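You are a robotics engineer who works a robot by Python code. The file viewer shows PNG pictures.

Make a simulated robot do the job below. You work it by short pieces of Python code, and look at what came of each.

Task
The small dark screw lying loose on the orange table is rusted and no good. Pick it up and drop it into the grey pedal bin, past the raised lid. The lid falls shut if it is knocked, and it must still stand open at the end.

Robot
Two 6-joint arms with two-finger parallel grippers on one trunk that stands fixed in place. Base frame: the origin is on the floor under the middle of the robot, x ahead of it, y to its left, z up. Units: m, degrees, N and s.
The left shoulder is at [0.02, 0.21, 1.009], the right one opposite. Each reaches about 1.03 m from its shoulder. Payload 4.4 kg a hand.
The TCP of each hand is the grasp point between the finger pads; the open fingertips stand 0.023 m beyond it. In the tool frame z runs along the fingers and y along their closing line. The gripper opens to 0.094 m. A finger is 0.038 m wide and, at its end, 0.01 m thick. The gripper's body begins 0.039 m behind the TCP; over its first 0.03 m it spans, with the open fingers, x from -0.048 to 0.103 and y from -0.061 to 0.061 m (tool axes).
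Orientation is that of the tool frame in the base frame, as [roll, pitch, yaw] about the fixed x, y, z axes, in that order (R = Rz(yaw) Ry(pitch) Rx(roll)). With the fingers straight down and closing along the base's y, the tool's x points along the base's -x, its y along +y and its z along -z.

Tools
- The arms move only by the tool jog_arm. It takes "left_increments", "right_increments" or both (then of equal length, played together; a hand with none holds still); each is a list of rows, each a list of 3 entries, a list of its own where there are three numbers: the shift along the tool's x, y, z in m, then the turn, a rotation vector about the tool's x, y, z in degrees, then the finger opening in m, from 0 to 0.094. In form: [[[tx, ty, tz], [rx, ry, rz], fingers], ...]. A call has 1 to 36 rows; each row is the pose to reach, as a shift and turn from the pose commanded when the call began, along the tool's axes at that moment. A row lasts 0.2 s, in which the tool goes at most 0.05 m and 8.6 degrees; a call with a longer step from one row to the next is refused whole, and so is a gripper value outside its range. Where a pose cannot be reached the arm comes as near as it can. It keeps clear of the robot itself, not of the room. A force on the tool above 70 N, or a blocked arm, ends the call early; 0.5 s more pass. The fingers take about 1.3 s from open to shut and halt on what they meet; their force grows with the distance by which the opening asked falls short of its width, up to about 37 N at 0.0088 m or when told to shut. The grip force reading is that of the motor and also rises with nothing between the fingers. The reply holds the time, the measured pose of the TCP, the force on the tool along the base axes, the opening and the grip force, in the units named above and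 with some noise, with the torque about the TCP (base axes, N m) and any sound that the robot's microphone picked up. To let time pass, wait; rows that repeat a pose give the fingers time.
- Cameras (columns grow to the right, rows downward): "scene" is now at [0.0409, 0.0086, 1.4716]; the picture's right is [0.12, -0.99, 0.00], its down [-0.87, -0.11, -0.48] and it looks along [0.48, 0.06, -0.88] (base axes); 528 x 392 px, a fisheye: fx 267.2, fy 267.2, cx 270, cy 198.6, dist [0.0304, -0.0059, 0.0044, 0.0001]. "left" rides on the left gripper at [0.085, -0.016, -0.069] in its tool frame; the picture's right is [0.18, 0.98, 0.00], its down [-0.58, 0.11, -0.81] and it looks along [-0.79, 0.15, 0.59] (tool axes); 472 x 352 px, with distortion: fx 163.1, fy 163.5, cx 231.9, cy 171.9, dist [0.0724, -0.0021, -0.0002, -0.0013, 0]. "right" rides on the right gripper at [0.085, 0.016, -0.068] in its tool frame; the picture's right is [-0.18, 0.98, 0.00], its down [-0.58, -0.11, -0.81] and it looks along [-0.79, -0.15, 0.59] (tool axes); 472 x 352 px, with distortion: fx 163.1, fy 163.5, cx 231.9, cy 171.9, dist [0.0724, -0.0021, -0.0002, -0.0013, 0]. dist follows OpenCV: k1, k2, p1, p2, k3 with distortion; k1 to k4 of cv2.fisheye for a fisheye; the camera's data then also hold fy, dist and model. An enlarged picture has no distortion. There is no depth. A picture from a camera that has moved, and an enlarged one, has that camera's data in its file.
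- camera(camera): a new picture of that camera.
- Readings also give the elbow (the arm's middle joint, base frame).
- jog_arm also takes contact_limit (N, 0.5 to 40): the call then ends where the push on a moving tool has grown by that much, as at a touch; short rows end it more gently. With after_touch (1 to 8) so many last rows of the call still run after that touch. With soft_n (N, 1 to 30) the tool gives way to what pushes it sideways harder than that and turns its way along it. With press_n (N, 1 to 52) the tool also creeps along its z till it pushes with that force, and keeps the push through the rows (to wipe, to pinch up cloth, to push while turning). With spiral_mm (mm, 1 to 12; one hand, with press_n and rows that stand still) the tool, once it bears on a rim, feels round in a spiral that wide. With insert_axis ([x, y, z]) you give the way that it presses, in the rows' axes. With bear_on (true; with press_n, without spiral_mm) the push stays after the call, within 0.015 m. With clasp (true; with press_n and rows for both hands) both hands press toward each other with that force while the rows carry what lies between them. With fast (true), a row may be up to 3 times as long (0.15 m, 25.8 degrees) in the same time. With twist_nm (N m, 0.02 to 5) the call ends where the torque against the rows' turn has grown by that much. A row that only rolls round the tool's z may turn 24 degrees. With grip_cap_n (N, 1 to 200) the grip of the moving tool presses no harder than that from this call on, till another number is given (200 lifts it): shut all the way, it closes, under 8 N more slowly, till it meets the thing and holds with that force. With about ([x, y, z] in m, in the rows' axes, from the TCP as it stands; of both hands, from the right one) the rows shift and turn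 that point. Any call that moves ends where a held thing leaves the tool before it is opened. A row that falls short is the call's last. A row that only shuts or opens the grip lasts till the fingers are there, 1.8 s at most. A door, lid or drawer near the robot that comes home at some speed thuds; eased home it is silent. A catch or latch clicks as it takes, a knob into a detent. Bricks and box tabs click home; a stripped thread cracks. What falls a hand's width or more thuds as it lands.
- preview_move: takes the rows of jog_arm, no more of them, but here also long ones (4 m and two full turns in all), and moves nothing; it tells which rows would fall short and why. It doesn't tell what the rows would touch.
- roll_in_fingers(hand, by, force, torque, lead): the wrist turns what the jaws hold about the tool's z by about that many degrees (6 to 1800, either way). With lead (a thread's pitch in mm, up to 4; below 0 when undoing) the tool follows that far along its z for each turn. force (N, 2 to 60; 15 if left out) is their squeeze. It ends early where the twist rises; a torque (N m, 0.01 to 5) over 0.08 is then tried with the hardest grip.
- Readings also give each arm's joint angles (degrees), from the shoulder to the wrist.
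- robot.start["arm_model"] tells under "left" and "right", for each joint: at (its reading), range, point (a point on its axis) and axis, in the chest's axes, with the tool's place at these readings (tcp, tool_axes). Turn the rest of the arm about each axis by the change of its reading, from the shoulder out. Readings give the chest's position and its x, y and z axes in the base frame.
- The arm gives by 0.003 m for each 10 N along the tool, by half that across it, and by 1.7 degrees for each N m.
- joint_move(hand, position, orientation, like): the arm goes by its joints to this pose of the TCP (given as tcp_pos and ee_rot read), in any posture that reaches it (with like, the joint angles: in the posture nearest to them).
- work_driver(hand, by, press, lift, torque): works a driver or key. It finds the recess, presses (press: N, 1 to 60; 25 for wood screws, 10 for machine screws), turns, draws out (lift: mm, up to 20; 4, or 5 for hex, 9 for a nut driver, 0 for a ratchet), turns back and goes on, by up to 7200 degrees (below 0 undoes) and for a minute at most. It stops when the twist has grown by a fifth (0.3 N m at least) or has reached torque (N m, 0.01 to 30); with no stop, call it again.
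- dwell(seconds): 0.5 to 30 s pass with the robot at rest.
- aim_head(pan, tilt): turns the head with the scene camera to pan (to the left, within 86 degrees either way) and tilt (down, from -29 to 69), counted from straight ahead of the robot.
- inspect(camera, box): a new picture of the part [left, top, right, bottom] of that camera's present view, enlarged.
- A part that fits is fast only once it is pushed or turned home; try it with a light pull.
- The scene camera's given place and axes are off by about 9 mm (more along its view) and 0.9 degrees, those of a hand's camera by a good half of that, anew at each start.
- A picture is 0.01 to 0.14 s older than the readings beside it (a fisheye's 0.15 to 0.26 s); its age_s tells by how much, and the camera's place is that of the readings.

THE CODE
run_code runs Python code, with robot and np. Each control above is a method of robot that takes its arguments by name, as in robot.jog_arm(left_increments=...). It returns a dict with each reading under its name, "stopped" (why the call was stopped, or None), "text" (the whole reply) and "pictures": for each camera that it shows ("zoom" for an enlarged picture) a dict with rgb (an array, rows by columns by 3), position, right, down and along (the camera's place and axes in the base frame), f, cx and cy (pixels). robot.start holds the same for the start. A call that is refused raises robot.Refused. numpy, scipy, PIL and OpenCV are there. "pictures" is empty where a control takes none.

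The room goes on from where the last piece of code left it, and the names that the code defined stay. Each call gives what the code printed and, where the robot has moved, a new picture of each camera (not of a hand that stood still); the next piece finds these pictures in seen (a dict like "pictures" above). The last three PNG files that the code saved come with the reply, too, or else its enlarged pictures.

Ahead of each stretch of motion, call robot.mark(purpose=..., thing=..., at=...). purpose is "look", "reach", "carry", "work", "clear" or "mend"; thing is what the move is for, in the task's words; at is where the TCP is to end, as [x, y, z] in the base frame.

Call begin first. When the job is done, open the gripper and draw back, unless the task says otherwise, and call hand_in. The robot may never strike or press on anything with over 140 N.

Request:
begin()

```text
The code runs in /workdir/runs/start0.
time_s: 0.0
left_tcp_pos: [0.6674, 0.2796, 0.9828]
left_ee_rot: [-179.9, 0.1, 179.9]
left_contact_force: [-0.2, -0.3, -0.3]
left_ft_torque: [0.04, -0.01, -0.02]
left_gripper_width: 0.0941
left_finger_force: 0.2
left_joint angles: [-4.4, 37.1, 0.0, 92.7, -24.8, 54.4, 19.6]
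left_elbow: [0.3335, 0.3071, 1.3429]
right_tcp_pos: [0.6431, -0.2195, 0.9643]
right_ee_rot: [-180.0, 0.0, 180.0]
right_contact_force: [-0.3, -0.5, -0.6]
right_ft_torque: [0.01, -0.03, -0.03]
right_gripper_width: 0.0943
right_finger_force: 0.0
right_joint angles: [-9.2, 37.0, 0.0, 99.9, -26.4, 49.6, 27.6]
right_elbow: [0.3281, -0.284, 1.3529]
chest position: [-0.0005, -0.0002, 1.008]
chest axes: [[1.0, 0.0, 0.0], [0.0, 1.0, 0.0], [0.0, 0.0, 1.0]]
head pan, tilt: [7.0, 61.2]
at 0 s; pictures: scene, right, left
```

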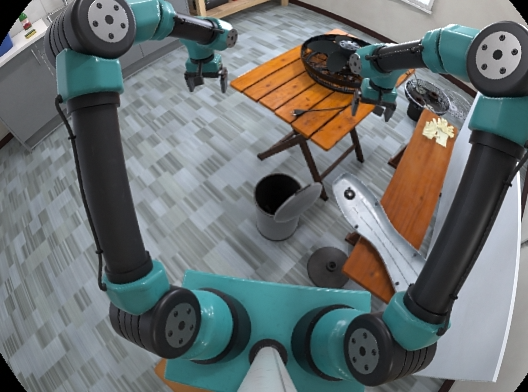

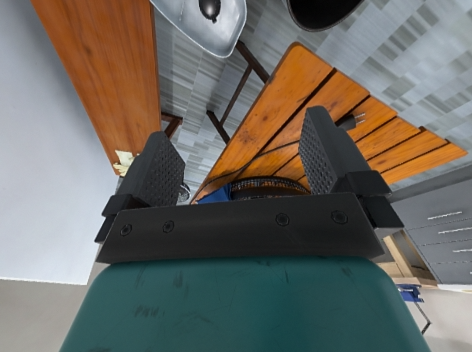

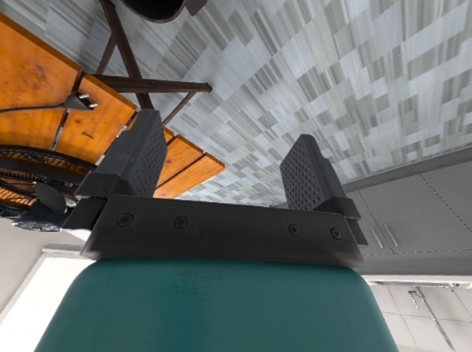

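```python
print(robot.start.keys())
for k,v in robot.start['pictures'].items():
    print(k,{a:b for a,b in v.items() if a!='rgb'})
print(robot.start['arm_model'])
r1=robot.inspect(camera='scene',box=[225,40,375,160])
r2=robot.inspect(camera='left',box=[40,80,150,170])
r3=robot.inspect(camera='scene',box=[240,160,340,250])
for r in (r1,r2,r3):
    print({a:b for a,b in r['pictures']['zoom'].items() if a!='rgb'}, r['pictures']['zoom']['rgb'].shape)
```

```text
dict_keys(['stopped', 'text', 'time_s', 'left_tcp_pos', 'left_ee_rot', 'left_contact_force', 'left_ft_torque', 'left_gripper_width', 'left_finger_force', 'left_joint angles', 'left_elbow', 'right_tcp_pos', 'right_ee_rot', 'right_contact_force', 'right_ft_torque', 'right_gripper_width', 'right_finger_force', 'right_joint angles', 'right_elbow', 'chest position', 'chest axes', 'head pan, tilt', 'pictures', 'arm_model'])
scene {'position': array([0.0409, 0.0086, 1.4716]), 'right': array([ 0.1211, -0.9926,  0.    ]), 'down': array([-0.87  , -0.1061, -0.4815]), 'along': array([ 0.478 ,  0.0583, -0.8764]), 'f': 267.2, 'cx': 270.0, 'cy': 198.6, 'fy': 267.2, 'dist': array([ 0.0304, -0.0059,  0.0044,  0.0001]), 'model': 'fisheye', 'age_s': 0.193}
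right {'position': array([ 0.5562, -0.2034,  1.0323]), 'right': array([1.844e-01, 9.828e-01, 4.000e-04]), 'down': array([ 0.5814, -0.1094,  0.8062]), 'along': array([ 0.7925, -0.1485, -0.5916]), 'f': 163.1, 'cx': 231.9, 'cy': 171.9, 'fy': 163.5, 'dist': array([ 0.0724, -0.0021, -0.0002, -0.0013,  0.    ]), 'model': 'radial', 'age_s': 0.105}
left {'position': array([0.5831, 0.2633, 1.0504]), 'right': array([-0.1828,  0.9832, -0.0022]), 'down': array([0.5794, 0.1096, 0.8076]), 'along': array([ 0.7942,  0.1463, -0.5897]), 'f': 163.1, 'cx': 231.9, 'cy': 171.9, 'fy': 163.5, 'dist': array([ 0.0724, -0.0021, -0.0002, -0.0013,  0.    ]), 'model': 'radial', 'age_s': 0.083}
{'left': {'at': [-4.41, 37.12, 0.0, 92.66, -24.77, 54.38, 19.64], 'range': [[-129.0, 129.0], [-84.0, 118.0], [0.0, 0.0], [2.0, 147.0], [-164.0, 164.0], [-115.0, 115.0], [-172.0, 172.0]], 'point': [[0.02, 0.1484, -0.1677], [0.02, 0.2096, 0.0], [0.1044, 0.2419, 0.1073], [0.334, 0.3063, 0.3353], [0.4509, 0.2826, 0.2967], [0.6677, 0.2799, 0.1504], [0.6678, 0.2798, 0.0804]], 'axis': [[0.0, 0.3429, 0.9394], [0.0768, 0.9366, -0.3419], [0.0, 0.0, 0.0], [0.0768, 0.9366, -0.3419], [-0.7662, 0.2749, 0.5808], [0.337, 0.9415, -0.001], [-0.0015, 0.0016, 1.0]], 'slides': [False, False, False, False, False, False, False], 'tcp': [0.668, 0.2796, -0.0266], 'tool_axes': [[-1.0, 0.001, -0.0015], [0.001, 1.0, -0.0015], [0.0015, -0.0016, -1.0]]}, 'right': {'at': [-9.17, 37.01, 0.0, 99.86, -26.38, 49.57, 27.58], 'range': [[-129.0, 129.0], [-84.0, 118.0], [0.0, 0.0], [2.0, 147.0], [-164.0, 164.0], [-115.0, 115.0], [-172.0, 172.0]], 'point': [[0.02, -0.1484, -0.1677], [0.02, -0.2096, 0.0], [0.1034, -0.2354, 0.1098], [0.3302, -0.2821, 0.3447], [0.4398, -0.2455, 0.2959], [0.6425, -0.2193, 0.1326], [0.6425, -0.2192, 0.0626]], 'axis': [[0.0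, 0.3429, -0.9394], [-0.1594, 0.9274, 0.3385], [0.0, 0.0, 0.0], [-0.1594, 0.9274, 0.3385], [0.6749, 0.3526, -0.6482], [-0.463, 0.8864, 0.0002], [0.0003, 0.0003, -1.0]], 'slides': [False, False, False, False, False, False, False], 'tcp': [0.6425, -0.2192, -0.0444], 'tool_axes': [[-1.0, 0.0, -0.0003], [0.0, 1.0, 0.0003], [0.0003, 0.0003, -1.0]]}}
{'position': array([0.0409, 0.0086, 1.4716]), 'right': array([ 0.1211, -0.9926,  0.    ]), 'down': array([-0.87  , -0.1061, -0.4815]), 'along': array([ 0.478 ,  0.0583, -0.8764]), 'f': 802.3, 'cx': 153.2, 'cy': 605.2, 'age_s': 0.193} (528, 528, 3)
{'position': array([0.5831, 0.2633, 1.0504]), 'right': array([-0.1828,  0.9832, -0.0022]), 'down': array([0.5794, 0.1096, 0.8076]), 'along': array([ 0.7942,  0.1463, -0.5897]), 'f': 661.6, 'cx': 753.9, 'cy': 357.6, 'age_s': 0.083} (351, 472, 3)
{'position': array([0.0409, 0.0086, 1.4716]), 'right': array([ 0.1211, -0.9926,  0.    ]), 'down': array([-0.87  , -0.1061, -0.4815]), 'along': array([ 0.478 ,  0.0583, -0.8764]), 'f': 1372.2, 'cx': 156.0, 'cy': 229.3, 'age_s': 0.193} (528, 528, 3)
at 0 s; pictures: 002_zoom.png, 003_zoom.png, 004_zoom.png
```

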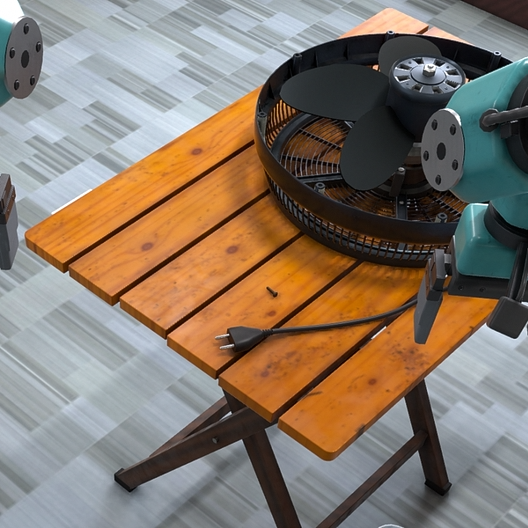

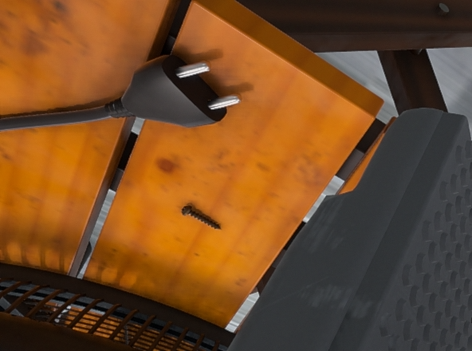

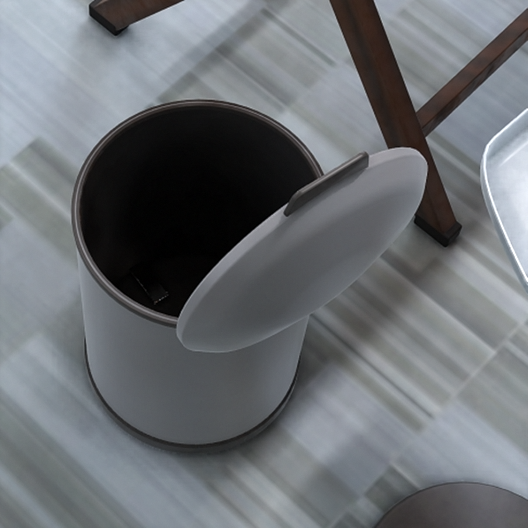

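```python
import cv2
from PIL import Image
from scipy.spatial.transform import Rotation as Rot
def ray(p,u,v):
    if 'dist' in p and p.get('model')=='fisheye':
        K=np.array([[p['f'],0,p['cx']],[0,p['fy'],p['cy']],[0,0,1]])
        x,y=cv2.fisheye.undistortPoints(np.array([[[u,v]]],float),K,np.array(p['dist'],float))[0,0]
    elif 'dist' in p:
        K=np.array([[p['f'],0,p['cx']],[0,p['fy'],p['cy']],[0,0,1]])
        x,y=cv2.undistortPoints(np.array([[[u,v]]],float),K,np.array(p['dist'],float))[0,0]
    else:
        x=(u-p['cx'])/p['f'];y=(v-p['cy'])/p['f']
    d=x*np.array(p['right'])+y*np.array(p['down'])+np.array(p['along'])
    return np.array(p['position']),d/np.linalg.norm(d)
def tri(*rays):
    A=np.zeros((3,3));b=np.zeros(3)
    for o,d in rays:
        M=np.eye(3)-np.outer(d,d);A+=M;b+=M@o
    X=np.linalg.solve(A,b)
    return X,[np.linalg.norm(np.cross(X-o,d)) for o,d in rays]
def onz(r,z):
    o,d=r;return o+d*(z-o[2])/d[2]
def proj(p,X):
    q=np.array(X)-p['position'];c=np.array([q@p['right'],q@p['down'],q@p['along']])
    if 'dist' in p:
        K=np.array([[p['f'],0,p['cx']],[0,p['fy'],p['cy']],[0,0,1]])
        if p['model']=='fisheye':
            return cv2.fisheye.projectPoints(c.reshape(1,1,3),np.zeros(3),np.zeros(3),K,np.array(p['dist'],float))[0].ravel()
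        return cv2.projectPoints(c.reshape(1,1,3),np.zeros(3),np.zeros(3),K,np.array(p['dist'],float))[0].ravel()
    return np.array([p['cx']+p['f']*c[0]/c[2],p['cy']+p['f']*c[1]/c[2]])
np.set_printoptions(precision=4,suppress=True)
Z1=r1['pictures']['zoom'];Z2=r2['pictures']['zoom'];Z3=r3['pictures']['zoom']
print(tri(ray(Z1,272,292),ray(Z2,201,217)))
print('pins',tri(ray(Z1,215,338),ray(Z2,239,100)),tri(ray(Z1,220,348),ray(Z2,208,67)))
S1=robot.inspect(camera='scene',box=[285,85,325,125])['pictures']['zoom']
L1=robot.inspect(camera='left',box=[65,105,115,150])['pictures']['zoom']
R1=robot.inspect(camera='right',box=[290,40,450,170])['pictures']['zoom']
```

```text
(array([ 0.9455, -0.0423,  0.7215]), [np.float64(0.003776066641977469), np.float64(0.0037760666419774727)])
pins (array([0.8382, 0.0272, 0.7322]), [np.float64(0.003624888028188428), np.float64(0.003624888028188663)]) (array([0.8206, 0.0196, 0.7324]), [np.float64(0.003911890880211434), np.float64(0.0039118908802113096)])
at 0 s; pictures: 005_zoom.png, 006_zoom.png, 007_zoom.png
```

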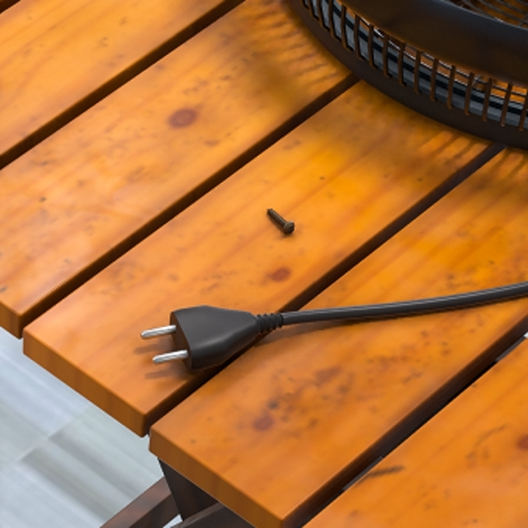

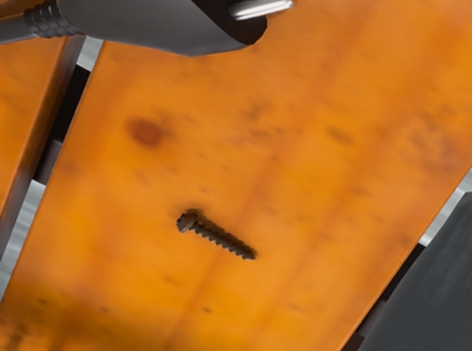

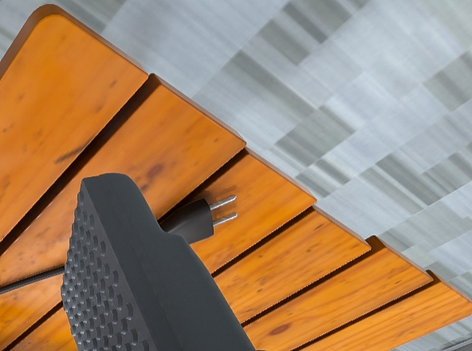

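```python
for nm,a,b,c in [('pinfar',(142,336),(239,100),(236,214)),('pinnear',(154,360),(208,67),(235,198))]:
    ra,rb,rc=ray(S1,*a),ray(Z2,*b),ray(R1,*c)
    print(nm,tri(ra,rb,rc),tri(rb,rc),tri(ra,rb))
print('head',tri(ray(S1,289,228),ray(L1,186,221)))
print('tip',tri(ray(S1,268,209),ray(L1,256,258)))
print('knot',tri(ray(S1,281,274),ray(L1,145,131)))
print('corner',tri(ray(S1,23,331),ray(Z2,383,99),ray(R1,315,202)),tri(ray(Z2,383,99),ray(R1,315,202)))
for z in (0.715,0.72,0.725,0.73):
    print(z,onz(ray(L1,186,221),z),onz(ray(L1,256,258),z),onz(ray(S1,289,228),z),onz(ray(S1,268,209),z))
B_R=robot.inspect(camera='right',box=[270,0,390,90])['pictures']['zoom']
B_L=robot.inspect(camera='left',box=[100,0,220,90])['pictures']['zoom']
F_L=robot.inspect(camera='left',box=[0,100,160,260])['pictures']['zoom']
```

```text
pinfar (array([0.8324, 0.0289, 0.7345]), [np.float64(0.00624801896805982), np.float64(0.002318999466869464), np.float64(0.005102178604686667)]) (array([0.8312, 0.031 , 0.7318]), [np.float64(0.0022333053215257107), np.float64(0.002233305321525816)]) (array([0.8386, 0.0268, 0.7315]), [np.float64(0.003532558212288203), np.float64(0.0035325582122884658)])
pinnear (array([0.8154, 0.0213, 0.7349]), [np.float64(0.0063150475624495555), np.float64(0.0026368818405925285), np.float64(0.0045365589794538665)]) (array([0.8142, 0.0234, 0.7322]), [np.float64(0.0016439865977499676), np.float64(0.001643986597750218)]) (array([0.8209, 0.0193, 0.7321]), [np.float64(0.003926075825729946), np.float64(0.003926075825729865)])
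head (array([ 0.9378, -0.0466,  0.7242]), [np.float64(0.004020697560809454), np.float64(0.004020697560809549)])
tip (array([ 0.9553, -0.0346,  0.7209]), [np.float64(0.004231188045513576), np.float64(0.004231188045513644)])
knot (array([ 0.9037, -0.0439,  0.7216]), [np.float64(0.004411758302550928), np.float64(0.004411758302550847)])
corner (array([0.8372, 0.0933, 0.7217]), [np.float64(0.010074733001506287), np.float64(0.009441510415935226), np.float64(0.0007899040978466182)]) (array([0.8355, 0.0964, 0.7167]), [np.float64(0.004086641348769425), np.float64(0.004086641348769251)])
0.715 [ 0.9418 -0.0519  0.715 ] [ 0.9556 -0.0365  0.715 ] [ 0.9552 -0.0479  0.715 ] [ 0.9692 -0.0355  0.715 ]
0.72 [ 0.9364 -0.0472  0.72  ] [ 0.95   -0.0321  0.72  ] [ 0.9491 -0.0475  0.72  ] [ 0.9631 -0.0352  0.72  ]
0.725 [ 0.9311 -0.0425  0.725 ] [ 0.9445 -0.0276  0.725 ] [ 0.9431 -0.0472  0.725 ] [ 0.9569 -0.0349  0.725 ]
0.73 [ 0.9257 -0.0378  0.73  ] [ 0.9389 -0.0231  0.73  ] [ 0.937  -0.0468  0.73  ] [ 0.9508 -0.0346  0.73  ]
at 0 s; pictures: 008_zoom.png, 009_zoom.png, 010_zoom.png
```

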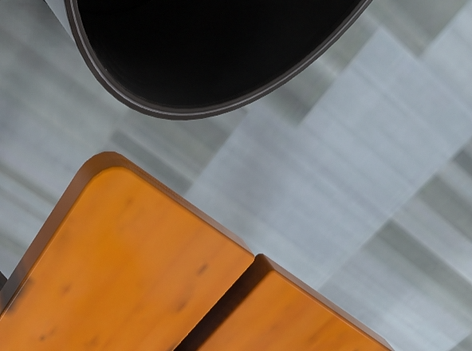

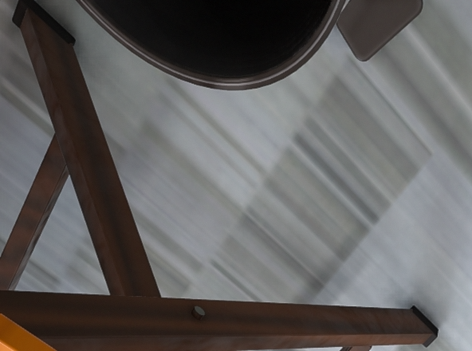

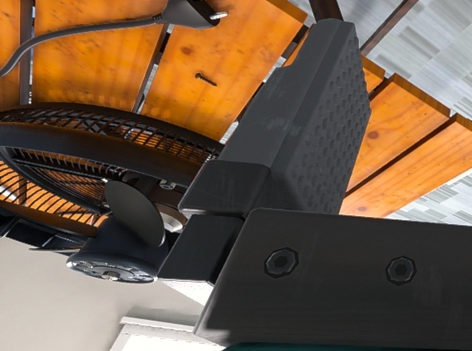

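```python
from scipy.optimize import least_squares
def fitcirc(obs,x0):
    def res(x):
        return [np.linalg.norm(onz(ray(p,u,v),x[2])[:2]-x[:2])-x[3] for p,pts in obs for u,v in pts]
    s=least_squares(res,x0);return s.x,np.abs(s.fun).max()
rimS=[(72,215),(85,163),(125,120),(195,99),(260,113),(305,147),(322,172),(85,265),(120,302),(170,325)]
rimR=[(66,0),(80,52),(110,94),(180,120),(250,102),(320,56),(371,0)]
rimL=[(78,0),(130,50),(180,78),(230,90),(290,73),(330,35),(346,0)]
print('bin rim',fitcirc([(Z3,rimS),(B_R,rimR),(B_L,rimL)],[.5,0,.3,.1]))
print('bin rim hands',fitcirc([(B_R,rimR),(B_L,rimL)],[.5,0,.3,.1]))
base=[(85,365),(110,415),(150,443),(195,452),(245,440),(285,408),(302,365)]
P=np.array([onz(ray(Z3,*q),0.005)[:2] for q in base])
s=least_squares(lambda x:np.linalg.norm(P-x[:2],axis=1)-x[2],[.5,0,.1]);print('base',s.x)
F_S=robot.inspect(camera='scene',box=[290,25,380,105])['pictures']['zoom']
G1=robot.inspect(camera='right',box=[280,95,400,215])['pictures']['zoom']
G2=robot.inspect(camera='right',box=[95,115,215,225])['pictures']['zoom']
```

```text
bin rim (array([0.6679, 0.0441, 0.3641, 0.1193]), np.float64(0.00763234110322096))
bin rim hands (array([0.6681, 0.0463, 0.349 , 0.1209]), np.float64(0.0035370864282610603))
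base [-2113.3248  -295.2923  2134.4651]
at 0 s; pictures: 011_zoom.png, 012_zoom.png, 013_zoom.png
```

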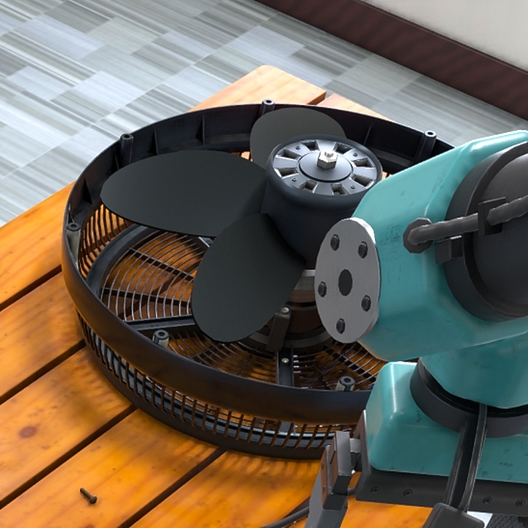

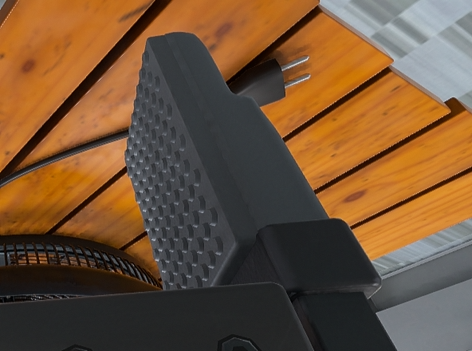

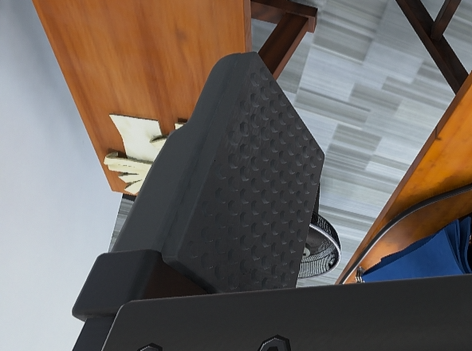

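```python
def Rof(r,h): return Rot.from_euler('xyz',r[h+'_ee_rot'],degrees=True).as_matrix()
st=robot.start
R0=Rof(st,'right');p0=np.array(st['right_tcp_pos'])
def intool(p,u,v,y,R=R0,t=p0):
    o,d=ray(p,u,v);o=R.T@(o-t);d=R.T@d
    return o+d*(y-o[1])/d[1]
print('cam in tool',R0.T@(G1['position']-p0))
for q in [(148,38),(124,165),(240,247),(160,285)]: print(q,intool(G1,*q,0.047))
for q in [(256,52),(324,155),(178,260),(297,282)]: print(q,intool(G2,*q,-0.047))
fan=[(62,250),(68,205),(95,160),(140,128),(200,108),(270,103),(350,112),(420,132),(75,300),(110,340),(170,378),(250,405),(330,418)]
fan_top=[(68,205),(95,160),(140,128),(200,108),(270,103),(350,112),(420,132),(64,240),(80,283),(120,325),(180,360),(250,383),(330,392)]
for z in (0.78,0.8,0.82,0.84):
    P=np.array([onz(ray(F_S,*q),z)[:2] for q in fan_top])
    s=least_squares(lambda x:np.linalg.norm(P-x[:2],axis=1)-x[2],[1.1,-.2,.2]);print(z,s.x,abs(s.fun).max())
bot=[(85,345),(110,385),(150,415),(220,448),(300,459)]
for z in (0.72,0.735):print([onz(ray(F_S,*q),z)[:2] for q in bot])
fl=[(0,125),(60,130),(120,141),(170,157),(197,168)]
fl2=[(0,146),(60,150),(120,164),(170,181)]
print(fitcirc([(F_S,fan_top),(F_L,fl2)],[1.1,-.2,.8,.2]))
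print('base pts',[onz(ray(Z3,*q),0.005)[:2] for q in base])
print('rimS',[onz(ray(Z3,*q),0.35)[:2] for q in rimS])
```

```text
cam in tool [ 0.0869  0.0161 -0.068 ]
(148, 38) [0.0265 0.047  0.0152]
(124, 165) [-0.0088  0.047   0.0149]
(240, 247) [ 0.0256  0.047  -0.0319]
(160, 285) [-0.0104  0.047  -0.018 ]
(256, 52) [ 0.0183 -0.047   0.0264]
(324, 155) [-0.0193 -0.047   0.0264]
(178, 260) [ 0.0186 -0.047  -0.0265]
(297, 282) [-0.0195 -0.047  -0.0127]
0.78 [ 1.2754 -0.2301  0.2376] 0.0047714432784545235
0.8 [ 1.2397 -0.2232  0.2307] 0.004633460514439441
0.82 [ 1.204  -0.2163  0.2238] 0.004495477771335604
0.84 [ 1.1683 -0.2094  0.2169] 0.004357495025708813
[array([ 1.1691, -0.0285]), array([ 1.111 , -0.0554]), array([ 1.0717, -0.0946]), array([ 1.033 , -0.1598]), array([ 1.0267, -0.2325])]
[array([ 1.1466, -0.0278]), array([ 1.0897, -0.0542]), array([ 1.0512, -0.0925]), array([ 1.0132, -0.1565]), array([ 1.007 , -0.2277])]
(array([ 1.2469, -0.2269,  0.7952,  0.2339]), np.float64(0.008248253779973985))
base pts [array([0.6531, 0.166 ]), array([0.5957, 0.1289]), array([0.5681, 0.0797]), array([0.5637, 0.0284]), array([ 0.5845, -0.0259]), array([ 0.6282, -0.0677]), array([ 0.6835, -0.0831])]
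rimS [array([0.6583, 0.1633]), array([0.7163, 0.1595]), array([0.7697, 0.1279]), array([0.8025, 0.0628]), array([ 0.7938, -0.0021]), array([ 0.7599, -0.0485]), array([ 0.7338, -0.0665]), array([0.6075, 0.1435]), array([0.5741, 0.1065]), array([0.5568, 0.0589])]
at 0 s; pictures: none, as the robot has not moved
```

```python
print('pedal',onz(ray(B_L,362,60),0.02),onz(ray(B_L,422,8),0.02),onz(ray(B_L,338,25),0.02))
print('table corner S',onz(ray(Z1,330,452),0.722),'R',onz(ray(B_R,105,168),0.722), tri(ray(Z1,330,452),ray(B_R,105,168)))
print('table left corner',onz(ray(Z1,26,234),0.722),'edge',onz(ray(Z1,430,368),0.722))
print('plug',[onz(ray(S1,*q),0.735) for q in [(172,312),(210,307),(255,315),(285,318),(400,310),(527,290),(192,368)]])
lid=[(180,340),(183,305),(215,262),(255,230),(290,207),(368,155),(405,148),(426,165),(422,200),(385,250),(340,290),(290,325),(240,348),(205,352)]
def lidpts(x,c,n=200):
    psi,al,r,off,zz=x
    f=np.array([np.cos(psi),np.sin(psi),0]);s=np.array([-f[1],f[0],0])
    H=np.array([c[0],c[1],zz])-off*f
    u=f*np.cos(al)+np.array([0,0,1])*np.sin(al)
    t=np.linspace(0,2*np.pi,n)
    return H+np.outer(off+r*np.cos(t),u)+np.outer(r*np.sin(t),s)
P=np.array([onz(ray(Z3,*q),0.355)[:2] for q in rimS])
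cS=least_squares(lambda x:np.linalg.norm(P-x[:2],axis=1)-x[2],[.67,0.04,.12]).x;print('rim in scene',cS)
def res(x):
    Q=np.array([proj(Z3,X) for X in lidpts(x,cS,600)])
    return [np.min(np.linalg.norm(Q-np.array(q),axis=1)) for q in lid]+[(x[2]-0.123)*500,(x[3]-0.125)*300,(x[4]-0.36)*300]
s=least_squares(res,[0.9,1.45,0.123,0.125,0.36],diff_step=1e-3);print(s.x,np.degrees(s.x[:2]),s.fun)
LID=lidpts(s.x,cS,25);print(LID)
```

```text
pedal [0.8306 0.1241 0.02  ] [0.7742 0.1892 0.02  ] [0.8053 0.0977 0.02  ]
table corner S [ 0.6819 -0.1253  0.722 ] R [ 0.6698 -0.1257  0.722 ] (array([ 0.6684, -0.1256,  0.7336]), [np.float64(0.0037947736693281146), np.float64(0.003794773669327961)])
table left corner [1.0287 0.3122 0.722 ] edge [ 0.8344 -0.2495  0.722 ]
plug [array([0.8593, 0.0116, 0.735 ]), array([ 0.8655, -0.008 ,  0.735 ]), array([ 0.8624, -0.0319,  0.735 ]), array([ 0.8621, -0.0476,  0.735 ]), array([ 0.8754, -0.1075,  0.735 ]), array([ 0.8985, -0.174 ,  0.735 ]), array([ 0.8199, -0.0017,  0.735 ])]
rim in scene [0.6767 0.0432 0.1224]
[0.6869 1.5747 0.1228 0.1456 0.3479] [39.3541 90.2214] [ 0.8892  3.2287  2.3584  2.5854  5.8723  2.8459  2.5231  3.4132  0.5878
  1.4237  1.1535  2.0788  1.4571  1.8225 -0.101   6.1776 -3.6444]
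[[ 0.5634 -0.0498  0.6162]
 [ 0.5432 -0.0252  0.6121]
 [ 0.5245 -0.0022  0.5998]
 [ 0.5084  0.0175  0.5803]
 [ 0.4961  0.0326  0.5548]
 [ 0.4884  0.0422  0.5252]
 [ 0.4859  0.0455  0.4934]
 [ 0.4886  0.0423  0.4617]
 [ 0.4965  0.0329  0.432 ]
 [ 0.5089  0.0179  0.4066]
 [ 0.5251 -0.0017  0.3871]
 [ 0.5439 -0.0246  0.3748]
 [ 0.5641 -0.0492  0.3706]
 [ 0.5842 -0.0737  0.3748]
 [ 0.603  -0.0967  0.3871]
 [ 0.619  -0.1164  0.4066]
 [ 0.6313 -0.1315  0.432 ]
 [ 0.639  -0.1411  0.4617]
 [ 0.6416 -0.1444  0.4934]
 [ 0.6388 -0.1413  0.5252]
 [ 0.631  -0.1318  0.5548]
 [ 0.6185 -0.1168  0.5803]
 [ 0.6023 -0.0972  0.5998]
 [ 0.5835 -0.0743  0.6121]
 [ 0.5634 -0.0498  0.6162]]
at 0 s; pictures: none, as the robot has not moved
```

```python
H1=robot.inspect(camera='scene',box=[160,5,255,100])['pictures']['zoom']
H2=robot.inspect(camera='scene',box=[335,25,445,135])['pictures']['zoom']
H3=robot.inspect(camera='scene',box=[300,100,500,300])['pictures']['zoom']
```

```text
at 0 s; pictures: 014_zoom.png, 015_zoom.png, 016_zoom.png
```

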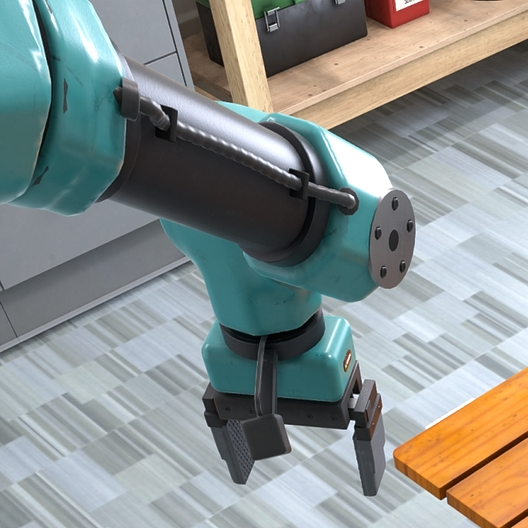

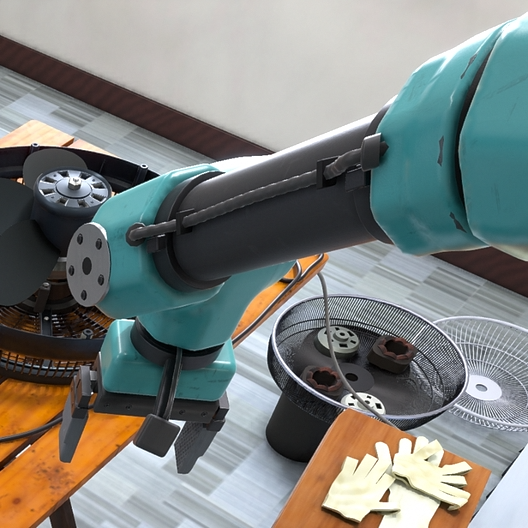

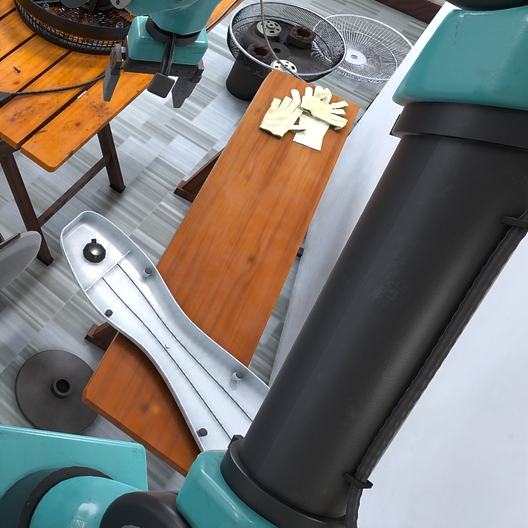

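```python
AM=st['arm_model']['right'];CH=np.array(st['chest position'])
def fk(q,full=False):
    R=np.eye(3);t=np.zeros(3);pts=[];axs=[]
    for i in range(7):
        p=np.array(AM['point'][i]);a=np.array(AM['axis'][i])
        pts.append(R@p+t+CH);axs.append(R@a)
        if np.linalg.norm(a)<.5: continue
        Ri=Rot.from_rotvec(a/np.linalg.norm(a)*np.radians(q[i]-AM['at'][i])).as_matrix()
        t=R@(p-Ri@p)+t;R=R@Ri
    P=R@np.array(AM['tcp'])+t+CH;Rt=R@np.array(AM['tool_axes']).T
    return (P,Rt,pts,axs) if full else (P,Rt)
idx=[0,1,3,4,5,6];rg=np.array(AM['range'])[idx]
def ik(P,R,q0):
    def mk(x):
        q=np.zeros(7);q[idx]=x;return q
    def res(x):
        p,r=fk(mk(x));return np.r_[(p-P)*1000,Rot.from_matrix(r.T@R).as_rotvec()*200]
    s=least_squares(res,np.clip(np.array(q0)[idx],rg[:,0]+.01,rg[:,1]-.01),bounds=(rg[:,0],rg[:,1]))
    return mk(s.x),np.linalg.norm(s.fun)
def Rtilt(phi,th):
    phi,th=np.radians([phi,th]);a=np.array([np.cos(phi),np.sin(phi),0]);ez=np.array([0,0,1.])
    z=a*np.sin(th)-ez*np.cos(th);x=a*np.cos(th)+ez*np.sin(th)
    return np.c_[x,np.cross(z,x),z]
CORN=np.array([-0.019,0,0.023])
q0=np.array(st['right_joint angles'])
SC=np.array([0.939,-0.038,0.721])
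for phi in (30,38,47):
    for th in (35,40,43,46,50,55):
        R=Rtilt(phi,th);P=SC-R@CORN
        q,e=ik(P,R,[20,70,0,30,-20,40,150]);print(phi,th,P,q.round(1),round(e,2))
```

```text
30 35 [ 0.9411 -0.0368  0.7507] [-10.   95.    0.   13.1  -8.4  42.4 159.4] 3.12
30 40 [ 0.9388 -0.0381  0.7508] [ -9.5  88.4   0.   28.7  -6.2  29.2 157.8] 0.0
30 43 [ 0.9374 -0.0389  0.7508] [ -9.2  86.4   0.   33.7  -3.7  23.5 155.4] 0.0
30 46 [ 0.9361 -0.0397  0.7506] [ -8.8  85.1   0.   36.9   0.5  18.9 151.3] 0.0
30 50 [ 0.9343 -0.0407  0.7503] [ -8.3  84.    0.   39.    9.7  14.5 142. ] 0.0
30 55 [ 0.9321 -0.042   0.7498] [ -7.1  83.4   0.   39.1  28.5  11.9 122.8] 0.0
38 35 [ 0.9409 -0.0365  0.7507] [ -9.3  94.8   0.   11.8  -2.2  44.9 147.7] 8.77
38 40 [ 0.9388 -0.0381  0.7508] [ -8.6  95.2   0.   10.8   2.7  42.9 143.5] 0.01
38 43 [ 0.9376 -0.0391  0.7508] [ -8.1  89.6   0.   23.6   6.9  33.5 139.5] 0.0
38 46 [ 0.9364 -0.0401  0.7506] [ -7.6  87.7   0.   27.8  12.   29.  134.5] 0.0
38 50 [ 0.9347 -0.0413  0.7503] [ -6.8  86.2   0.   31.   20.7  25.  126. ] 0.0
38 55 [ 0.9327 -0.0429  0.7498] [ -5.6  85.1   0.   32.9  34.2  22.3 112.5] 0.0
47 35 [ 0.9406 -0.0363  0.7507] [ -8.6  94.6   0.   10.7   3.3  48.2 136. ] 16.48
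47 40 [ 0.9388 -0.0382  0.7508] [ -7.7  95.    0.    9.5   8.8  46.8 131.7] 9.13
47 43 [ 0.9378 -0.0393  0.7508] [ -7.1  95.2   0.    8.8  12.4  46.1 128.8] 5.06
47 46 [ 0.9367 -0.0404  0.7506] [ -6.5  95.5   0.    8.1  16.1  45.5 125.8] 1.25
47 50 [ 0.9353 -0.042   0.7503] [ -5.5  91.1   0.   18.   23.9  38.8 118. ] 0.0
47 55 [ 0.9336 -0.0438  0.7498] [ -4.3  89.    0.   22.6  34.2  35.2 108.1] 0.0
at 0 s; pictures: none, as the robot has not moved
```

```python
cmdP=p0.copy();cmdR=R0.copy()
def rows_for(poses):
    return [[(cmdR.T@(P-cmdP)).tolist(),Rot.from_matrix(cmdR.T@R).as_rotvec(degrees=True).tolist(),float(g)] for P,R,g in poses]
def check(poses,q):
    pp,rr=cmdP,cmdR
    for P,R,g in poses:
        q,e=ik(P,R,q)
        print(P,round(np.linalg.norm(P-pp),3),round(np.degrees(Rot.from_matrix(rr.T@R).magnitude()),1),q.round(0),round(e,1));pp,rr=P,R
    return q
def ease(n,k=3):
    w=np.array([min(1,(i+1)/(k+1),(n-i)/(k+1)) for i in range(n)]);return np.cumsum(w)/w.sum()
PHI,TH=37,43
Rg=Rtilt(PHI,TH);Pg=SC-Rg@CORN
aa=np.array([np.cos(np.radians(PHI)),np.sin(np.radians(PHI)),0]);nn=np.array([-aa[1],aa[0],0])
Ppre=Pg+np.array([0,0,0.06])-0.01*aa
poses=[]
for s in ease(21):
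    R=Rot.from_rotvec(-nn*np.radians(TH*s)).as_matrix()@Rtilt(180+(PHI-180)*s,0)
    P=cmdP+(Ppre-cmdP)*np.array([s,s,s**1.5])
    poses.append((P,R,0.094+(0.03-0.094)*min(1,s*1.2)))
print(np.abs(poses[-1][1]-Rg).max())
check(poses,q0)
print(robot.preview_move(right_increments=rows_for(poses))['text'])
```

```text
1.1102230246251565e-16
[ 0.6471 -0.2171  0.964 ] 0.005 2.1 [ -9.  37.   0.  99. -26.  49.  29.] 0.0
[ 0.655  -0.2122  0.963 ] 0.009 4.1 [ -9.  38.   0.  98. -26.  49.  33.] 0.0
[ 0.667  -0.205   0.9606] 0.014 6.2 [-10.  39.   0.  96. -25.  47.  39.] 0.0
[ 0.6829 -0.1953  0.9564] 0.019 8.3 [-10.  41.   0.  94. -24.  46.  46.] 0.0
[ 0.6988 -0.1856  0.9511] 0.019 8.3 [-10.  42.   0.  92. -23.  44.  53.] 0.0
[ 0.7147 -0.1759  0.9451] 0.02 8.3 [-10.  44.   0.  90. -22.  42.  60.] 0.0
[ 0.7306 -0.1662  0.9384] 0.02 8.3 [-10.  46.   0.  88. -21.  40.  68.] 0.0
[ 0.7466 -0.1565  0.931 ] 0.02 8.3 [-10.  48.   0.  85. -20.  38.  75.] 0.0
[ 0.7625 -0.1468  0.923 ] 0.02 8.3 [-10.  50.   0.  83. -19.  36.  82.] 0.0
[ 0.7784 -0.1371  0.9145] 0.02 8.3 [-10.  52.   0.  80. -18.  34.  88.] 0.0
[ 0.7943 -0.1275  0.9054] 0.021 8.3 [-10.  54.   0.  78. -16.  33.  95.] 0.0
[ 0.8102 -0.1178  0.8959] 0.021 8.3 [-10.  56.   0.  75. -14.  31. 101.] 0.0
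[ 0.8261 -0.1081  0.8859] 0.021 8.3 [-10.  59.   0.  71. -12.  30. 107.] 0.0
[ 0.842  -0.0984  0.8755] 0.021 8.3 [-10.  61.   0.  68. -10.  29. 113.] 0.0
[ 0.858  -0.0887  0.8646] 0.022 8.3 [-10.  64.   0.  64.  -8.  28. 119.] 0.0
[ 0.8739 -0.079   0.8533] 0.022 8.3 [-10.  67.   0.  59.  -5.  27. 124.] 0.0
[ 0.8898 -0.0693  0.8416] 0.022 8.3 [-10.  70.   0.  54.  -2.  27. 129.] 0.0
[ 0.9057 -0.0596  0.8296] 0.022 8.3 [-10.  73.   0.  48.   1.  27. 134.] 0.0
[ 0.9176 -0.0524  0.8203] 0.017 6.2 [ -9.  76.   0.  43.   3.  28. 138.] 0.0
[ 0.9256 -0.0475  0.814 ] 0.011 4.1 [ -9.  79.   0.  39.   5.  29. 141.] 0.0
[ 0.9296 -0.0451  0.8108] 0.006 2.1 [ -9.  80.   0.  37.   5.  29. 142.] 0.0
every row is in reach
at 0 s; pictures: scene
```

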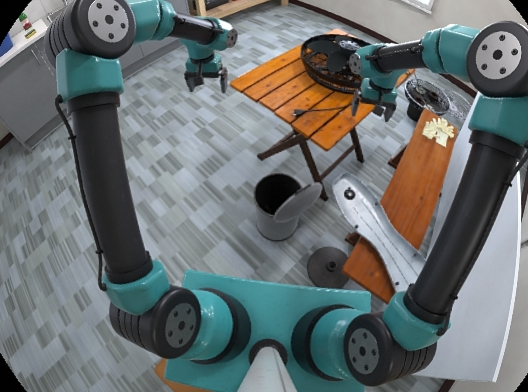

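```python
robot.mark(purpose='reach',thing='small dark screw',at=Pg.tolist())
m1=robot.jog_arm(right_increments=rows_for(poses));cmdP,cmdR=poses[-1][0].copy(),poses[-1][1].copy()
print(m1['text']);print(cmdP,Rot.from_matrix(cmdR).as_euler('xyz',degrees=True))
```

```text
time_s: 4.7
left_tcp_pos: [0.6674, 0.2796, 0.9828]
left_ee_rot: [-179.9, 0.1, 179.9]
left_contact_force: [0.4, 0.0, -0.1]
left_ft_torque: [0.02, 0.0, 0.01]
left_gripper_width: 0.0941
left_finger_force: 0.0
left_joint angles: [-4.4, 37.1, 0.0, 92.7, -24.8, 54.4, 19.6]
left_elbow: [0.3335, 0.3071, 1.3429]
right_tcp_pos: [0.9289, -0.0429, 0.8114]
right_ee_rot: [180.0, -43.0, 37.1]
right_contact_force: [0.7, -0.3, -0.2]
right_ft_torque: [-0.03, 0.03, 0.01]
right_gripper_width: 0.0291
right_finger_force: 0.0
right_joint angles: [-9.5, 79.5, 0.0, 38.2, 5.2, 28.4, 142.5]
right_elbow: [0.4793, -0.1537, 1.0767]
right joints allow a turn about the tool's z of: [30.0, -310.0]
chest position: [-0.0005, -0.0002, 1.008]
chest axes: [[1.0, 0.0, 0.0], [0.0, 1.0, 0.0], [0.0, 0.0, 1.0]]
head pan, tilt: [7.0, 61.2]
[ 0.9296 -0.0451  0.8108] [180. -43.  37.]
at 5 s; pictures: scene, right
```

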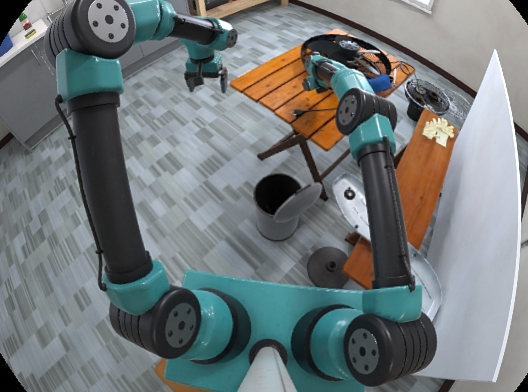

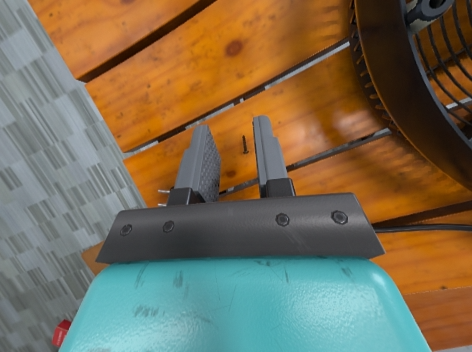

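```python
rA=robot.inspect(camera='right',box=[185,105,305,200]);A1=rA['pictures']['zoom']
A2=robot.inspect(camera='right',box=[205,122,275,174])['pictures']['zoom']
A3=robot.inspect(camera='scene',box=[280,55,350,125])['pictures']['zoom']
print(rA['text'])
print({a:b for a,b in A1.items() if a!='rgb'})
def big(p,name,k=2):
    Image.fromarray(cv2.resize(p['rgb'],None,fx=k,fy=k,interpolation=cv2.INTER_CUBIC)).save(name)
big(A1,'a1.png');big(A2,'a2.png');big(A3,'a3.png')
```

```text
3.74 times; it has an f, cx and cy of its own
{'position': array([ 0.9511, -0.0463,  0.9199]), 'right': array([ 0.4852, -0.8653, -0.1252]), 'down': array([-0.8442, -0.501 ,  0.1907]), 'along': array([-0.2278,  0.0132, -0.9736]), 'f': 609.7, 'cx': 188.0, 'cy': 246.3, 'age_s': 0.09}
at 5 s; pictures: a1.png, a2.png, a3.png
```

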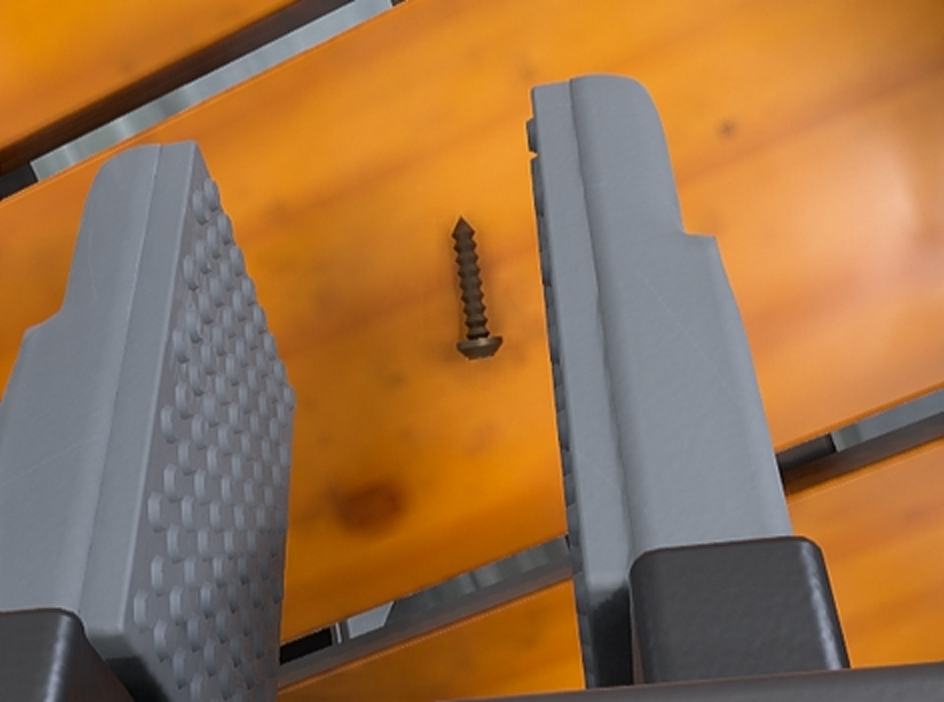

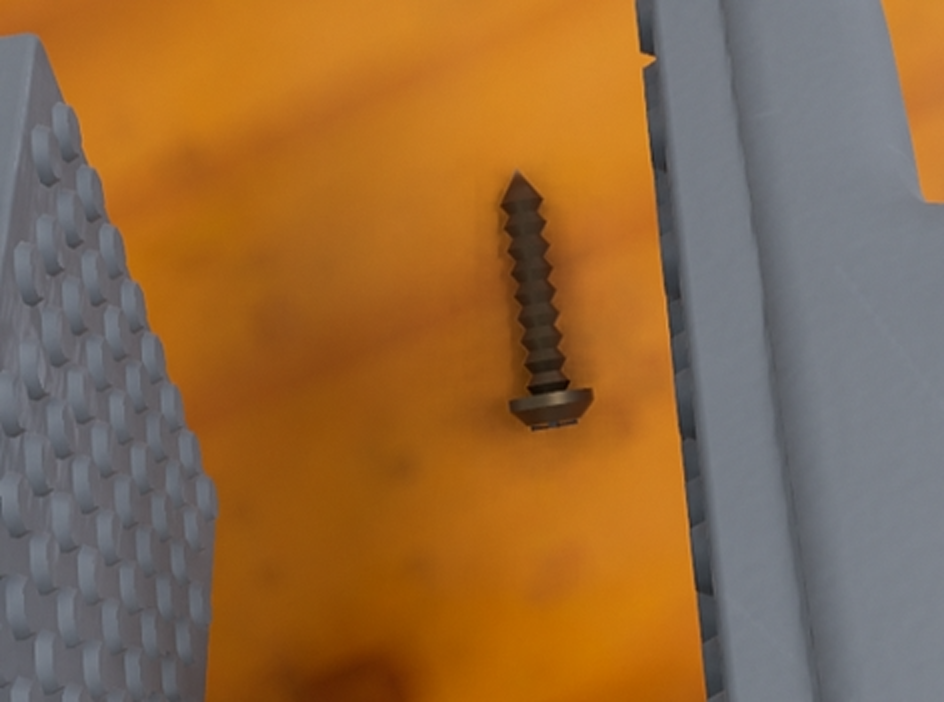

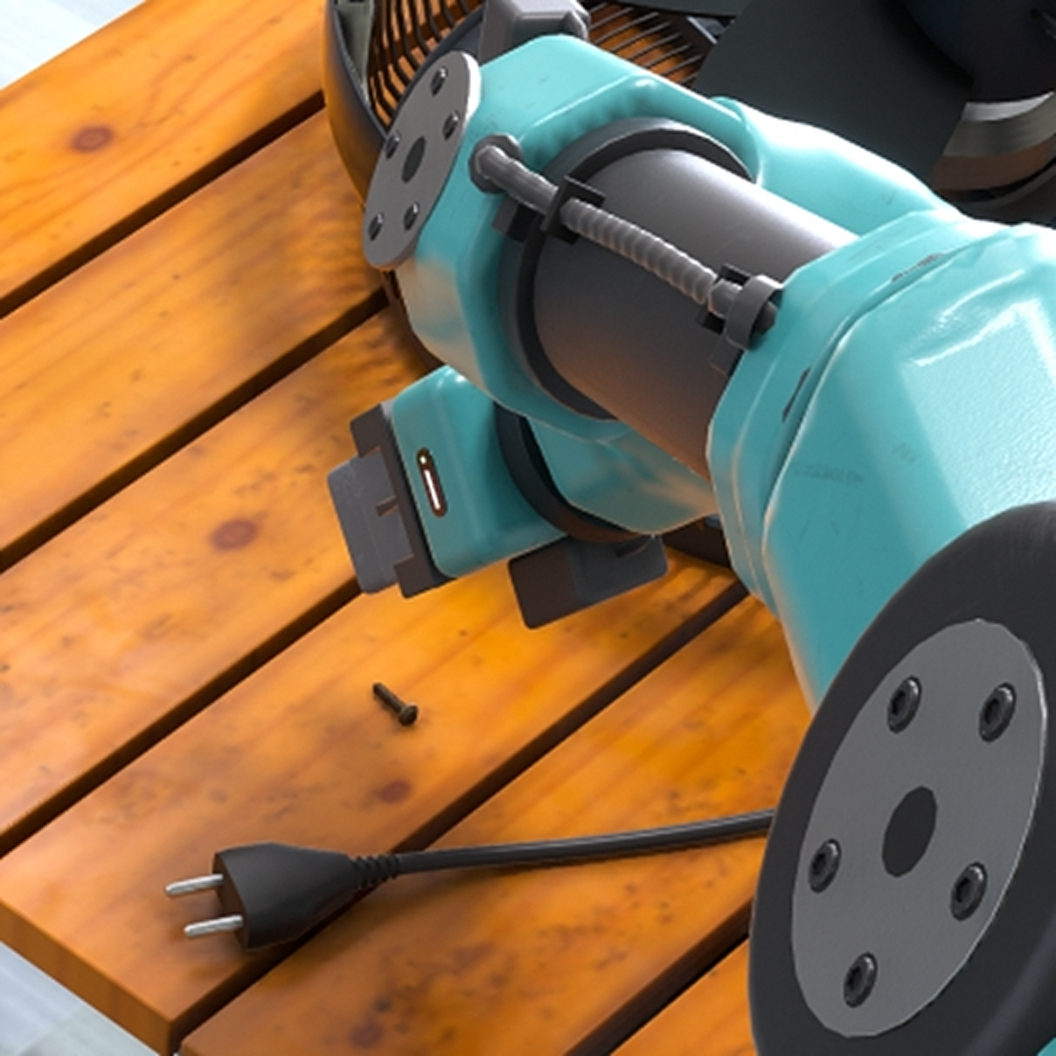

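```python
R1m=Rof(m1,'right');p1=np.array(m1['right_tcp_pos'])
print('cam in tool',R1m.T@(A1['position']-p1))
Cn=R1m.T@np.c_[A1['right'],A1['down'],A1['along']];print(Cn.T, (R0.T@np.c_[G1['right'],G1['down'],G1['along']]).T)
Cn=Rot.from_matrix(Cn).as_matrix();cn=np.array([0.085,0.016,-0.068])
def h(u,v):return ((u+.5)/2-.5,(v+.5)/2-.5)
obs=[(A1,h(194,141),-1,.0291,'tt'),(A1,h(295,400),-1,.0291,'tl'),(A1,h(124,632),-1,.0291,'bt'),(A1,h(533,88),1,.0291,'tt'),(A1,h(585,590),1,.0291,'bt'),
(G1,(148,38),1,.0942,'tt'),(G1,(124,165),1,.0942,'tl'),(G1,(240,247),1,.0942,'bt'),(G2,(256,52),-1,.0942,'tt'),(G2,(324,155),-1,.0942,'tl'),(G2,(178,260),-1,.0942,'bt')]
def camx(x): return cn+x[:3],Rot.from_rotvec(x[3:6]).as_matrix()@Cn
def pj(p,X,x):
    c,C=camx(x);q=C.T@(X-c);return np.array([p['cx']+p['f']*q[0]/q[2],p['cy']+p['f']*q[1]/q[2]])
def resf(x):
    o=[]
    for p,uv,sg,w,k in obs:
        X=np.array([x[6]*(-1 if k=='tl' else 1),sg*(w/2+x[9]),x[8] if k=='bt' else x[7]])
        o+=list((pj(p,X,x)-uv)/(1.5 if k=='tt' else 3))
    return np.r_[o,x[:3]/0.003,x[3:6]/np.radians(.35),(x[6]-.019)/.0005,(x[7]-.023)/.0005,(x[9]-.0005)/.0007]
s=least_squares(resf,[0,0,0,0,0,0,.019,.023,-.028,.0005],x_scale=.001);XC=s.x;print(XC,np.degrees(XC[3:6]),s.fun.round(1))
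def cray(p,uv,P,R,x=None):
    c,C=camx(XC if x is None else x);d=C@np.array([(uv[0]-p['cx'])/p['f'],(uv[1]-p['cy'])/p['f'],1]);d=R@d
    return P+R@c,d/np.linalg.norm(d)
rh=cray(A2,h(552,408),p1,R1m);rt=cray(A2,h(518,172),p1,R1m);rk=cray(A1,h(370,505),p1,R1m)
print('head',tri(rh,ray(L1,186,221)),tri(rh,ray(S1,289,228)))
print('tip',tri(rt,ray(L1,256,258)),tri(rt,ray(S1,268,209)))
print('knot',tri(rk,ray(L1,145,131)),tri(rk,ray(S1,281,274)))
for z in (.715,.72,.725,.73):
    a,b=onz(rh,z+.0035),onz(rt,z+.0015);print(z,a,b,np.linalg.norm(a-b),np.degrees(np.arctan2(*(b-a)[[1,0]])))
print('corner now',p1+R1m@CORN)
```

```text
cam in tool [ 0.0854  0.0161 -0.0687]
[[-0.1841  0.9828 -0.0005]
 [-0.5834 -0.1096 -0.8048]
 [-0.791  -0.1479  0.5936]] [[-0.1844  0.9828 -0.0004]
 [-0.5814 -0.1094 -0.8062]
 [-0.7925 -0.1485  0.5916]]
[ 0.0006 -0.0014 -0.001   0.007  -0.002   0.0018  0.0189  0.023  -0.0288
  0.0008] [ 0.4038 -0.1119  0.1049] [ 0.9  0.  -0.   0.7  0.   0.6 -0.1  0.2  0.8  0.4 -0.3  0.3  0.  -1.2
 -0.5 -1.3 -0.6 -0.5  0.3  0.5 -0.8  0.   0.2 -0.5 -0.3  1.2 -0.3  0.3
 -0.2  0.1  0.5]
head (array([ 0.9326, -0.0443,  0.7234]), [np.float64(0.00040965539334682086), np.float64(0.0004096553933467371)]) (array([ 0.9331, -0.0456,  0.7333]), [np.float64(0.0009395161034463382), np.float64(0.0009395161034463164)])
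tip (array([ 0.9486, -0.0313,  0.721 ]), [np.float64(0.00028934589958150764), np.float64(0.00028934589958142903)]) (array([ 0.9484, -0.0334,  0.7321]), [np.float64(0.001083022255024579), np.float64(0.0010830222550245764)])
knot (array([ 0.8996, -0.0419,  0.7196]), [np.float64(6.384465768371074e-05), np.float64(6.384465768376169e-05)]) (array([ 0.9019, -0.0432,  0.729 ]), [np.float64(0.0011385535594463047), np.float64(0.0011385535594462869)])
0.715 [ 0.9319 -0.0446  0.7185] [ 0.9484 -0.0313  0.7165] 0.02136145886895963 38.92995958083767
0.72 [ 0.9323 -0.0446  0.7235] [ 0.9485 -0.0316  0.7215] 0.020838661535710457 38.93795935254457
0.725 [ 0.9328 -0.0446  0.7285] [ 0.9485 -0.0319  0.7265] 0.020315986611805857 38.94637472627224
0.73 [ 0.9332 -0.0447  0.7335] [ 0.9485 -0.0323  0.7315] 0.019793443794443227 38.955238952209406
corner now [ 0.9303 -0.0418  0.7816]
at 5 s; pictures: none, as the robot has not moved
```

```python
TG=np.array([0.9393,-0.0389,0.720])
d=TG+np.array([0,0,0.008])-(p1+R1m@CORN)
poses=[(cmdP+d*np.array([min(1,s*1.2),min(1,s*1.2),s]),cmdR,0.03-0.01*s) for s in ease(6,2)]
m2=robot.jog_arm(right_increments=rows_for(poses));cmdP=poses[-1][0].copy()
def brief(m):
    print(m['stopped'],{k:v for k,v in m.items() if k.startswith('right') or k=='time_s'})
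    print('corner',np.array(m['right_tcp_pos'])+Rof(m,'right')@CORN)
brief(m2)
B1=robot.inspect(camera='right',box=[205,122,275,174])['pictures']['zoom']
B2=robot.inspect(camera='scene',box=[285,75,340,130])['pictures']['zoom']
big(B1,'b1.png');big(B2,'b2.png')
```

```text
None {'time_s': 6.4, 'right_tcp_pos': [0.9379, -0.0423, 0.7574], 'right_ee_rot': [180.0, -43.0, 37.2], 'right_contact_force': [-0.3, -0.1, -0.5], 'right_ft_torque': [0.0, 0.03, -0.01], 'right_gripper_width': 0.0211, 'right_finger_force': 0.1, 'right_joint angles': [-8.2, 87.9, 0.0, 26.6, 6.1, 31.7, 140.7], 'right_elbow': [0.4828, -0.1389, 1.0081], "right joints allow a turn about the tool's z of": [30.0, -310.0]}
corner [ 0.9393 -0.0412  0.7276]
at 6 s; pictures: scene, right, b1.png, b2.png
```

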